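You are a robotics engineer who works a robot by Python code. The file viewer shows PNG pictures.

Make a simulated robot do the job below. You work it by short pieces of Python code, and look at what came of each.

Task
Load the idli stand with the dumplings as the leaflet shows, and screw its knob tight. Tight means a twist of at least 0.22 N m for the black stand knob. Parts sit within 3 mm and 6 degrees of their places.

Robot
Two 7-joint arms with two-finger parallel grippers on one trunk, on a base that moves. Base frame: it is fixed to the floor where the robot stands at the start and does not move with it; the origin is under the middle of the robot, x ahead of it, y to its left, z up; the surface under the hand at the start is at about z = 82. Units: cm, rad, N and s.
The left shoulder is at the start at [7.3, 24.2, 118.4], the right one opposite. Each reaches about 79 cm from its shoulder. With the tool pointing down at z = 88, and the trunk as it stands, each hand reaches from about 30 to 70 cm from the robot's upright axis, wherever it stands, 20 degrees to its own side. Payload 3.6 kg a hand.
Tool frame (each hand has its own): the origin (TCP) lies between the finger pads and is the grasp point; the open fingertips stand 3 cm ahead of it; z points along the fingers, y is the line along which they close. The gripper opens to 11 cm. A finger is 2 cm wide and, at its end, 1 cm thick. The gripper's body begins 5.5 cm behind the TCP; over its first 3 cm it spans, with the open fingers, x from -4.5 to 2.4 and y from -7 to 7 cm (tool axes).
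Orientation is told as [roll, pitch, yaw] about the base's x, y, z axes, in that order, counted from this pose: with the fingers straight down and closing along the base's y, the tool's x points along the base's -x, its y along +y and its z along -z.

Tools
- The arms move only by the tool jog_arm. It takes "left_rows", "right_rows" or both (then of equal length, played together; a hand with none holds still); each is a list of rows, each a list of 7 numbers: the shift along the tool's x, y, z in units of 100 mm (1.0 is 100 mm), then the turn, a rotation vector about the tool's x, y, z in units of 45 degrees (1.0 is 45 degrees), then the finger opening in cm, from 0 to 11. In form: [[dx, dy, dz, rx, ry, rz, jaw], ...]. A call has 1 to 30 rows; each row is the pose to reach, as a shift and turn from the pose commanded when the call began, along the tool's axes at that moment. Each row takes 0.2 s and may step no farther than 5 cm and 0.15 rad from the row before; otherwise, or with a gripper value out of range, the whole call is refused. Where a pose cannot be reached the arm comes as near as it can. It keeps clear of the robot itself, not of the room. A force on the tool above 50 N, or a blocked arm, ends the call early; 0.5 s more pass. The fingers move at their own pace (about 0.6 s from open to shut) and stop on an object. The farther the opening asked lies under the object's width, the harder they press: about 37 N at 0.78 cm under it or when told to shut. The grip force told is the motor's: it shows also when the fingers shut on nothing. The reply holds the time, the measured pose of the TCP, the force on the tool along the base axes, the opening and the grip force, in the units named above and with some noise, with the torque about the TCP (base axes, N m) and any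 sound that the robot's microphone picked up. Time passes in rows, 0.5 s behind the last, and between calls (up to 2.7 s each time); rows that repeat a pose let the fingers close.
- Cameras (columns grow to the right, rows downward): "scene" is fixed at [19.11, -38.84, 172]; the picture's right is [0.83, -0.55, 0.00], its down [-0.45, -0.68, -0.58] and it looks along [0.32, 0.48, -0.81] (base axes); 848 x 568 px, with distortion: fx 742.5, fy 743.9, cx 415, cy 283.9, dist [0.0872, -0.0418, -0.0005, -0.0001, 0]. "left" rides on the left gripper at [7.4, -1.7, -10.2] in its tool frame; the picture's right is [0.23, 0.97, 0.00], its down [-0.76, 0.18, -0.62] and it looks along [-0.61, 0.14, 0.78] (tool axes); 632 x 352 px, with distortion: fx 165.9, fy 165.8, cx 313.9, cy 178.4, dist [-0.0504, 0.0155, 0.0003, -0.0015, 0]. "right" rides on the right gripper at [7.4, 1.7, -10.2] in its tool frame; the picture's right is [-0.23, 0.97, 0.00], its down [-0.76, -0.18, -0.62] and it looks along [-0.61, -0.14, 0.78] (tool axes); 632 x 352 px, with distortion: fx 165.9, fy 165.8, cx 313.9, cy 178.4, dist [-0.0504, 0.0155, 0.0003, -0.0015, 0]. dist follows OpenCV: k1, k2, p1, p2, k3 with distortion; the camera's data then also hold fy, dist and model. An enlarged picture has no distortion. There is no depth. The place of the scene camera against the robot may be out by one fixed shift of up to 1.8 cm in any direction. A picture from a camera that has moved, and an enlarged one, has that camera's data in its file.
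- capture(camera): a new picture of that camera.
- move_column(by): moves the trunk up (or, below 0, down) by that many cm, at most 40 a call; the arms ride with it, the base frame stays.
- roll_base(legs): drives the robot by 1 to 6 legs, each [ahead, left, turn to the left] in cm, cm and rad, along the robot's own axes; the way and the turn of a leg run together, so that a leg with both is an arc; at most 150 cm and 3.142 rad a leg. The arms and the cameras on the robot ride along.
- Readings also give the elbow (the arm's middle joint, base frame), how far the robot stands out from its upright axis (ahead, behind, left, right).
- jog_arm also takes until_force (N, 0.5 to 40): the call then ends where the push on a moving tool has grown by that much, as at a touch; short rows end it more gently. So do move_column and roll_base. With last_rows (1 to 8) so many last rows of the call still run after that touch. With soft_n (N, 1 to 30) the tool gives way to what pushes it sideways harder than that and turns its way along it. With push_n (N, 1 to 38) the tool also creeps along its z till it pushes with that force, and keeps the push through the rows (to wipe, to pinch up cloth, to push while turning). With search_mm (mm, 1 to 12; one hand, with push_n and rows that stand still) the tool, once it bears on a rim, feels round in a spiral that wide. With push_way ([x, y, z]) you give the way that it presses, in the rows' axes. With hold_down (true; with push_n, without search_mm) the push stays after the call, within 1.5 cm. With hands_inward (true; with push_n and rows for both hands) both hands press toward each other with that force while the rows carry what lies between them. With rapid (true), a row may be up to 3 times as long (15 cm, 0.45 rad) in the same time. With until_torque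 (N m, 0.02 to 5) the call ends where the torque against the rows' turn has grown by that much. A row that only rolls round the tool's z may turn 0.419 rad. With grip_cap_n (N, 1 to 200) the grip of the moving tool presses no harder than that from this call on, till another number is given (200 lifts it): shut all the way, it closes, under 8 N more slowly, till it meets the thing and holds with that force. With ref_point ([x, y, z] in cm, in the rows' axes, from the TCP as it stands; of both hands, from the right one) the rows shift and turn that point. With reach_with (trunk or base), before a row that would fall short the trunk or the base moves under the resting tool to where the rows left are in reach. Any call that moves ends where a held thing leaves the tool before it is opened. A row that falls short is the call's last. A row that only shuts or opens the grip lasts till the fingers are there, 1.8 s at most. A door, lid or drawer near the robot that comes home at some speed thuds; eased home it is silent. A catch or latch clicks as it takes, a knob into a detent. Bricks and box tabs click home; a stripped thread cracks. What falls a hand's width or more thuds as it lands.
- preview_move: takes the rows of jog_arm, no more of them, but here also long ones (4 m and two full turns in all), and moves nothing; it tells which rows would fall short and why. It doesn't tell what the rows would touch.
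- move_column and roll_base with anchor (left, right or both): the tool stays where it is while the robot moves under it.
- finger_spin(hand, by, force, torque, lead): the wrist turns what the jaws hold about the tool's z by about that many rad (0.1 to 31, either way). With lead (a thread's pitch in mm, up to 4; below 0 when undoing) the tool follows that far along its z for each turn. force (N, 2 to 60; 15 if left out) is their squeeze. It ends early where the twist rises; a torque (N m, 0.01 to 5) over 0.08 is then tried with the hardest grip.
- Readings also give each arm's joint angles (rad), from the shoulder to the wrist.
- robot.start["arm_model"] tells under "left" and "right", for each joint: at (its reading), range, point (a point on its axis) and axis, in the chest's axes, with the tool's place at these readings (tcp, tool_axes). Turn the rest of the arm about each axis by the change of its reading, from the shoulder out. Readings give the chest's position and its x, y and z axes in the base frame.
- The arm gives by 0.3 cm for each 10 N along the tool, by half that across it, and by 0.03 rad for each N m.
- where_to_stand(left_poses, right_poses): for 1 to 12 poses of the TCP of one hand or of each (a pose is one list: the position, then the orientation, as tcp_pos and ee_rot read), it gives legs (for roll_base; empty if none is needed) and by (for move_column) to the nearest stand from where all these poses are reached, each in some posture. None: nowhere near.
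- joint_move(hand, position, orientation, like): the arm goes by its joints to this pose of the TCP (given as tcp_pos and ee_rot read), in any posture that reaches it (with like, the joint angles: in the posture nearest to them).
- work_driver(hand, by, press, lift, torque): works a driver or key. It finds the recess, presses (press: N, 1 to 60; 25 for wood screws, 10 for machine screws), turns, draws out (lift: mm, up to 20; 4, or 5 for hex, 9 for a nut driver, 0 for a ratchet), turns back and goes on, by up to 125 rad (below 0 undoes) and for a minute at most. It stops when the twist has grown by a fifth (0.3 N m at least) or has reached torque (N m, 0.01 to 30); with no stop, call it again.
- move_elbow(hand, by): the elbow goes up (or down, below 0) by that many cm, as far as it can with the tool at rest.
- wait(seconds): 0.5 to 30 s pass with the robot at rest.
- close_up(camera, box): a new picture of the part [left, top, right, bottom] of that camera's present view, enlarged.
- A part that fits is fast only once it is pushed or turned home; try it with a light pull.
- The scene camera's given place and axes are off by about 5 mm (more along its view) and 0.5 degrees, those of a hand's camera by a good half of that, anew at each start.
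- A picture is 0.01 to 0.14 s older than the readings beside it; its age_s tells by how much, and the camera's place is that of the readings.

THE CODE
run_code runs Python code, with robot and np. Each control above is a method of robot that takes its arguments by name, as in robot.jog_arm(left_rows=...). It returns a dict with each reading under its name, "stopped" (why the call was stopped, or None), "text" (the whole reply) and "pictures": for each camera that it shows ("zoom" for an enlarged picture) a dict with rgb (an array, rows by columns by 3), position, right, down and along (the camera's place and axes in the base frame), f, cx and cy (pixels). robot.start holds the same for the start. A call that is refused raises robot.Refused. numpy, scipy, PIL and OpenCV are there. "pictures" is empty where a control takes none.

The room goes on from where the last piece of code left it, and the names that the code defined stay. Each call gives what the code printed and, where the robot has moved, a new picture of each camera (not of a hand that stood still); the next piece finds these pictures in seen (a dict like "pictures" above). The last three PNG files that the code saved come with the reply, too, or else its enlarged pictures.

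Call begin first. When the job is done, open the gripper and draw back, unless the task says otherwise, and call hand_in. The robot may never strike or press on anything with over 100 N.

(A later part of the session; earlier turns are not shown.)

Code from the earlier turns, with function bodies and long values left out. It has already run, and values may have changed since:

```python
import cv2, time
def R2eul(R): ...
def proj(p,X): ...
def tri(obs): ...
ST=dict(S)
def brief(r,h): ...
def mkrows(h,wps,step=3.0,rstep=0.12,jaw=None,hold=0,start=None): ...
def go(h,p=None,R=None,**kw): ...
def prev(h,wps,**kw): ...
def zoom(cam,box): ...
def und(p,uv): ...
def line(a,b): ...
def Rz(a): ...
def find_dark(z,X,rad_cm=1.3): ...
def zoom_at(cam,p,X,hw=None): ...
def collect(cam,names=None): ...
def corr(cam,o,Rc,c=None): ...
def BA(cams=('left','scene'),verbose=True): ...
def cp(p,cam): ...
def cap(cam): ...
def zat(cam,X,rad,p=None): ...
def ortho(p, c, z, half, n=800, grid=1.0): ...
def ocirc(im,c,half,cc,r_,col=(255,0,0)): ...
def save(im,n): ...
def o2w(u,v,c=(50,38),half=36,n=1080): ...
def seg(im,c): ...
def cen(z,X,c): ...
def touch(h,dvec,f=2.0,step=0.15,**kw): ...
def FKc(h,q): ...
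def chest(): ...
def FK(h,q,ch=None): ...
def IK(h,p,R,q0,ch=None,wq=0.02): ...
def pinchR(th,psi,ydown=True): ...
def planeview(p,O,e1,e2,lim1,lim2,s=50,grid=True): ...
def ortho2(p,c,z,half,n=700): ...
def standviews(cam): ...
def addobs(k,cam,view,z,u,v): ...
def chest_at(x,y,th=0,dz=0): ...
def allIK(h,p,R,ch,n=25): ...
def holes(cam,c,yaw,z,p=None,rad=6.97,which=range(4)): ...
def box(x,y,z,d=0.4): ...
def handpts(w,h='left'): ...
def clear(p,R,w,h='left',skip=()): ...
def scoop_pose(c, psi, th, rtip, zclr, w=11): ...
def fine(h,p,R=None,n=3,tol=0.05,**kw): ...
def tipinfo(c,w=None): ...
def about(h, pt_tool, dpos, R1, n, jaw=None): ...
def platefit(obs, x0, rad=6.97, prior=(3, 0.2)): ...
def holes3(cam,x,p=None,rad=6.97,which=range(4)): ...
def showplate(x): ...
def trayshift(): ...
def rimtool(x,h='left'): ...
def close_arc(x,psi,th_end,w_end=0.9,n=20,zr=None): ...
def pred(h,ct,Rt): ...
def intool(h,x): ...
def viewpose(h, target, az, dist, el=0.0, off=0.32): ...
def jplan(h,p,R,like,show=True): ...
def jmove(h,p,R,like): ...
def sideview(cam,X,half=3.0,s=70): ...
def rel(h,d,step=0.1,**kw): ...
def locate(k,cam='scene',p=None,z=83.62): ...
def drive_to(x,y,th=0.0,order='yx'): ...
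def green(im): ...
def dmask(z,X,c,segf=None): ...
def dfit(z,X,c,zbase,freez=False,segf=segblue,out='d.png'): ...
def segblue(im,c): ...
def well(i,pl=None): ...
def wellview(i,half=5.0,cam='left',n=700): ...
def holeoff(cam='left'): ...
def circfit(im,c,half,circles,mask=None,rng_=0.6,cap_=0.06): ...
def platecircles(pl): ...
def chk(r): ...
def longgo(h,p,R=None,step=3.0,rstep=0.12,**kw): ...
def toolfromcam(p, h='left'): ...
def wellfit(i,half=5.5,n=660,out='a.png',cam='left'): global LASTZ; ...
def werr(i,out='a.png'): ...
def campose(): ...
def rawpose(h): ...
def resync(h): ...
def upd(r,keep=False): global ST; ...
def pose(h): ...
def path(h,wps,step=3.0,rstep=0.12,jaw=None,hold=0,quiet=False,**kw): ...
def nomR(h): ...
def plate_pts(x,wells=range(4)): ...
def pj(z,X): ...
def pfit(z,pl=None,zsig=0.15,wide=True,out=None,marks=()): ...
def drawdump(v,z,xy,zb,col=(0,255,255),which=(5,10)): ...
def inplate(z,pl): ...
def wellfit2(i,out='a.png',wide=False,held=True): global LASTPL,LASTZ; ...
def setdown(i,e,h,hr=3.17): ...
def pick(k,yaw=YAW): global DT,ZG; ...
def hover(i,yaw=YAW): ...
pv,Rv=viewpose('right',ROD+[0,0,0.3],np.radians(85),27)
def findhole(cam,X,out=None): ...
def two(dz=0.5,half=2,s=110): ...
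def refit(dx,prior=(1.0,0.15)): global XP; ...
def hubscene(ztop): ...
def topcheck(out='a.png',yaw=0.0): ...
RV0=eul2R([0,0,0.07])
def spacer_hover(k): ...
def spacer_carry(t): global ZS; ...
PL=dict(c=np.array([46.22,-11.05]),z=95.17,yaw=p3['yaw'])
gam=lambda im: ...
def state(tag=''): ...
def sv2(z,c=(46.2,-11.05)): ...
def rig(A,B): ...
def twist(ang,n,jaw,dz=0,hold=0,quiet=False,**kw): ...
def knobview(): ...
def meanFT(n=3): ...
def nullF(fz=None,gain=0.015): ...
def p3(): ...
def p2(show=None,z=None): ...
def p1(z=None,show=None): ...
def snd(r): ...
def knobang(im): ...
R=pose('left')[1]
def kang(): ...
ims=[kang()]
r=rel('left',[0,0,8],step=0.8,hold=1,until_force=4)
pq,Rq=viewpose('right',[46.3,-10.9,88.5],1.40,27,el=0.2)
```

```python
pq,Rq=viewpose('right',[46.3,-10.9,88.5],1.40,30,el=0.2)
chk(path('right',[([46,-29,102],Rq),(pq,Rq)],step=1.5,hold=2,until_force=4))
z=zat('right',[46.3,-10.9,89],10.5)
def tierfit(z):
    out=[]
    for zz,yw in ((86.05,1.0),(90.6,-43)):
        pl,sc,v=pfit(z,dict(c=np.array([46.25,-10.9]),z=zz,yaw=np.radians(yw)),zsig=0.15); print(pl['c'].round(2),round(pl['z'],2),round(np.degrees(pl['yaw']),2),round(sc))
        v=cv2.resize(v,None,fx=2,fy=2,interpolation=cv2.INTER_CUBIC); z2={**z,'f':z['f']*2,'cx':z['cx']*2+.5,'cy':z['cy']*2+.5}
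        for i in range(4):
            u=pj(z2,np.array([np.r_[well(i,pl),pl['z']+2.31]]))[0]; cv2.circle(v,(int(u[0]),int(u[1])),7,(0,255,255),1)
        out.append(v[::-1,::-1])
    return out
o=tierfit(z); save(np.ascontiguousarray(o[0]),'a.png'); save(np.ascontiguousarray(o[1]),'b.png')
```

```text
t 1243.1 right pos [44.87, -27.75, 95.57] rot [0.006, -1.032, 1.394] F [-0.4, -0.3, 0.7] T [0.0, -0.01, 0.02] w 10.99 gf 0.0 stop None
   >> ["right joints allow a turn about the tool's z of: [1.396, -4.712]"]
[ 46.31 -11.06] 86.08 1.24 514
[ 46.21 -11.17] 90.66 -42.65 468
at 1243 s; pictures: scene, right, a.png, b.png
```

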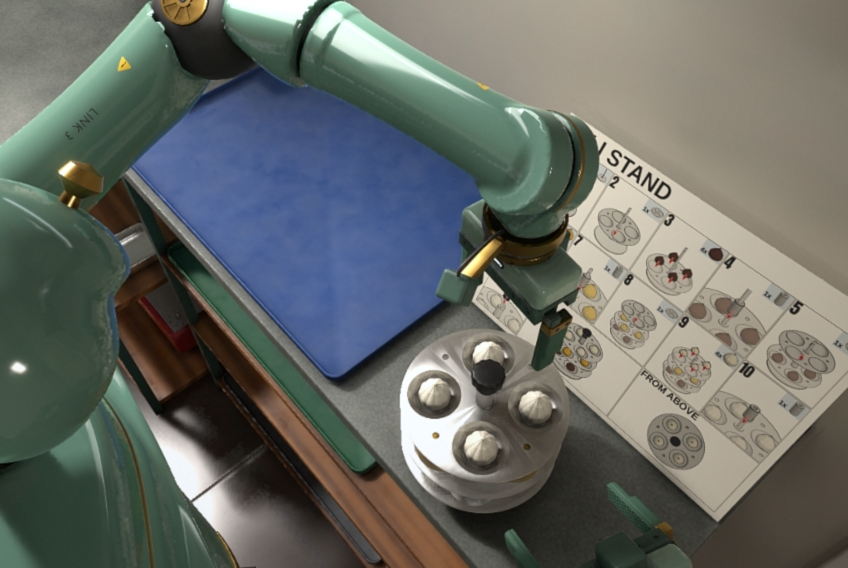

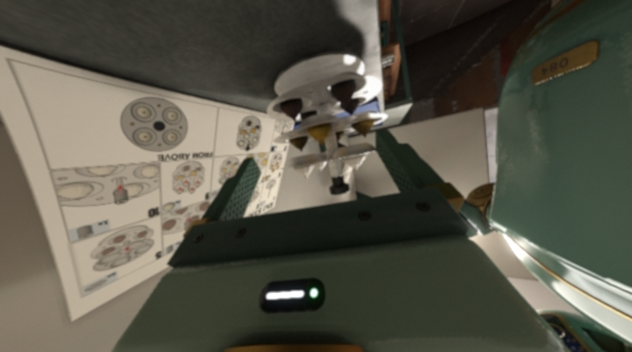

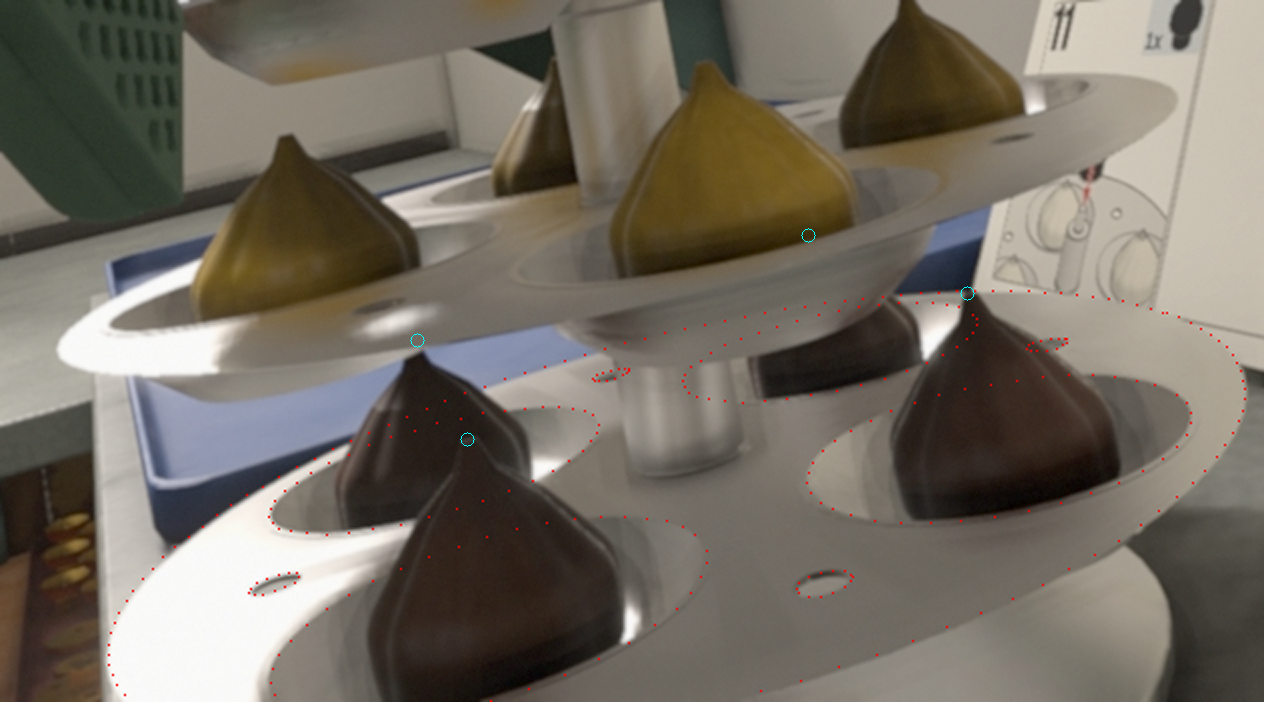

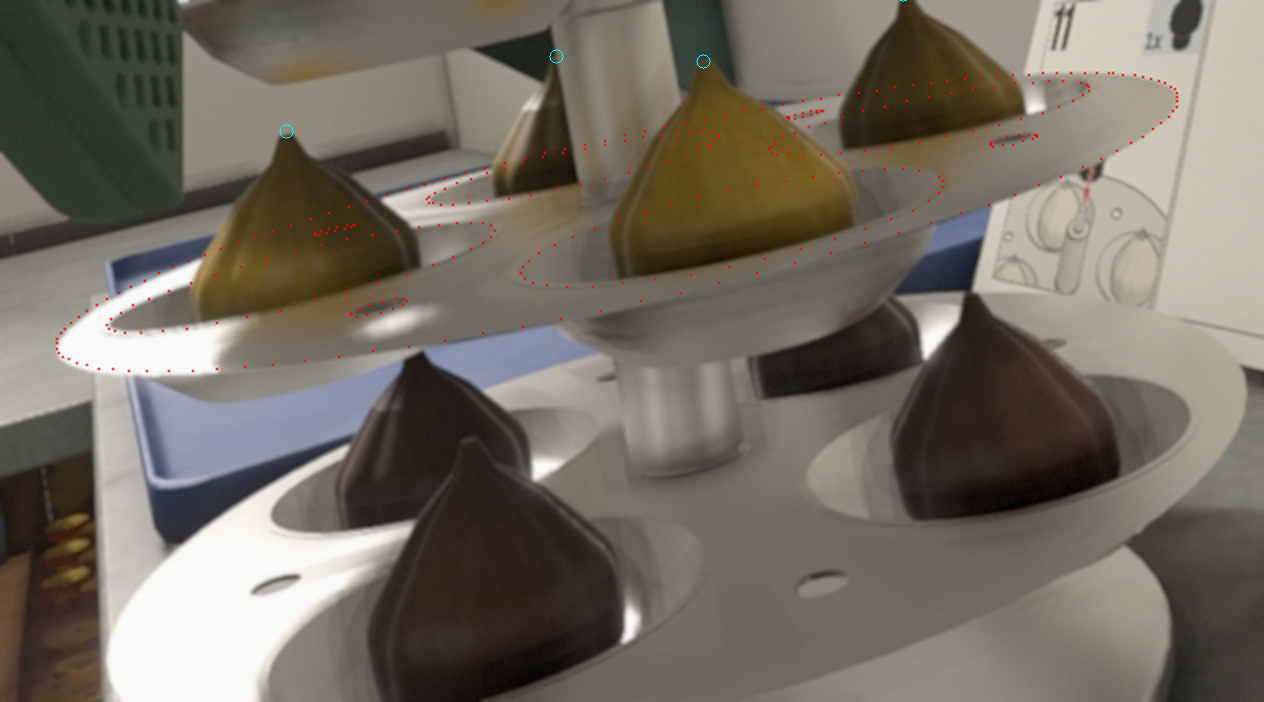

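```python
chk(path('right',[([44.5,-32,101],Rq),([40.6,-41,107],Rv)],step=2,hold=1,until_force=5))
longgo('left',[42,18,113],RV0,jaw=10)
r=upd(robot.wait(seconds=10)); brief(r,'left'); brief(r,'right')
p3(); save(zat('scene',[46.2,-11,92],14)['rgb'],'a.png')
```

```text
t 1251.0 right pos [40.64, -40.67, 107.03] rot [-0.009, -1.237, 1.495] F [0.7, -0.2, -0.6] T [-0.01, -0.01, -0.01] w 10.99 gf 0.0 stop None
   >> ["right joints allow a turn about the tool's z of: [1.745, -4.189]"]
t 1263.6 left pos [42.12, 18.18, 113.06] rot [-0.005, 0.001, 0.064] F [0.1, 0.7, 0.2] T [0.01, 0.0, 0.02] w 10.02 gf 0.1 stop None
t 1263.6 right pos [40.65, -40.79, 107.01] rot [-0.009, -1.235, 1.495] F [0.1, 0.3, -0.6] T [0.0, 0.02, -0.02] w 10.99 gf 0.1 stop None
   plate3 [ 46.16 -11.05] 95.76 3.36 683
at 1264 s; pictures: scene, right, left, a.png
```

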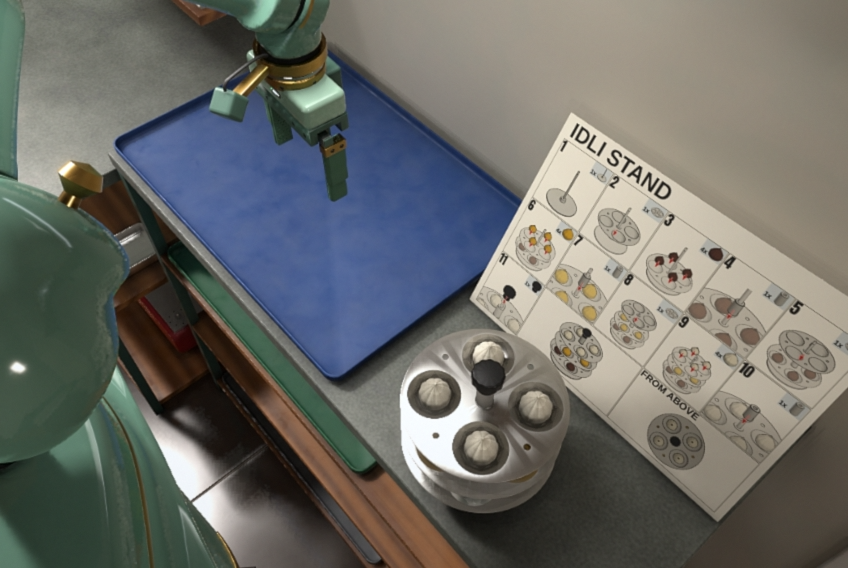

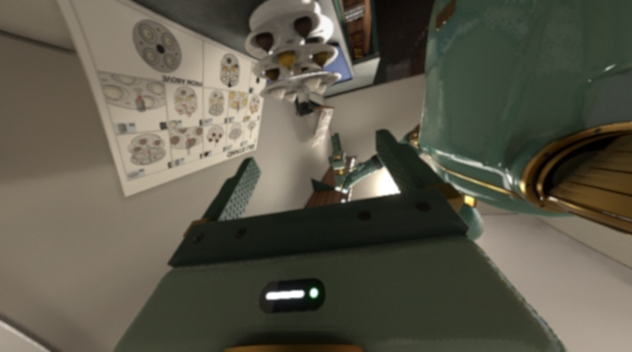

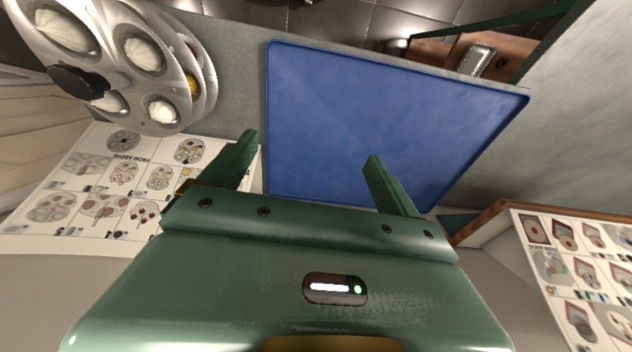

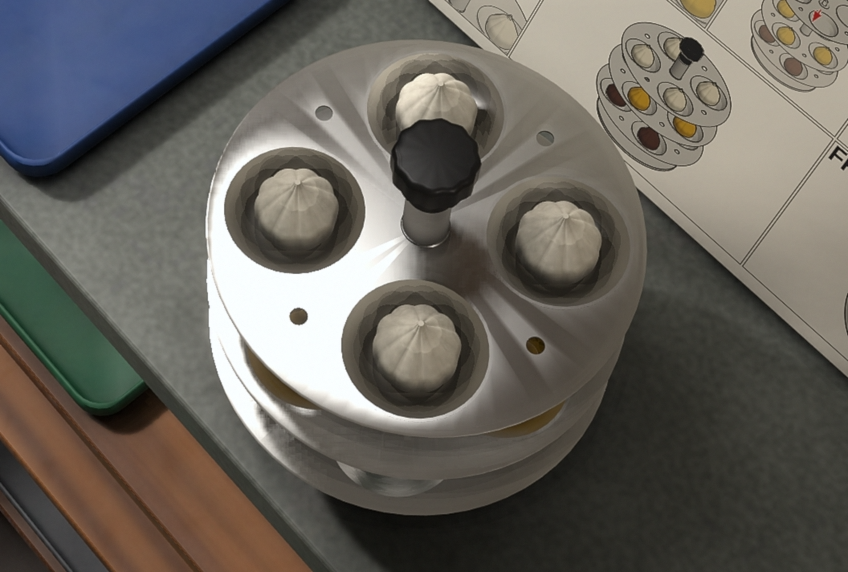

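Request:
hand_in()

```text
Handed in.
```

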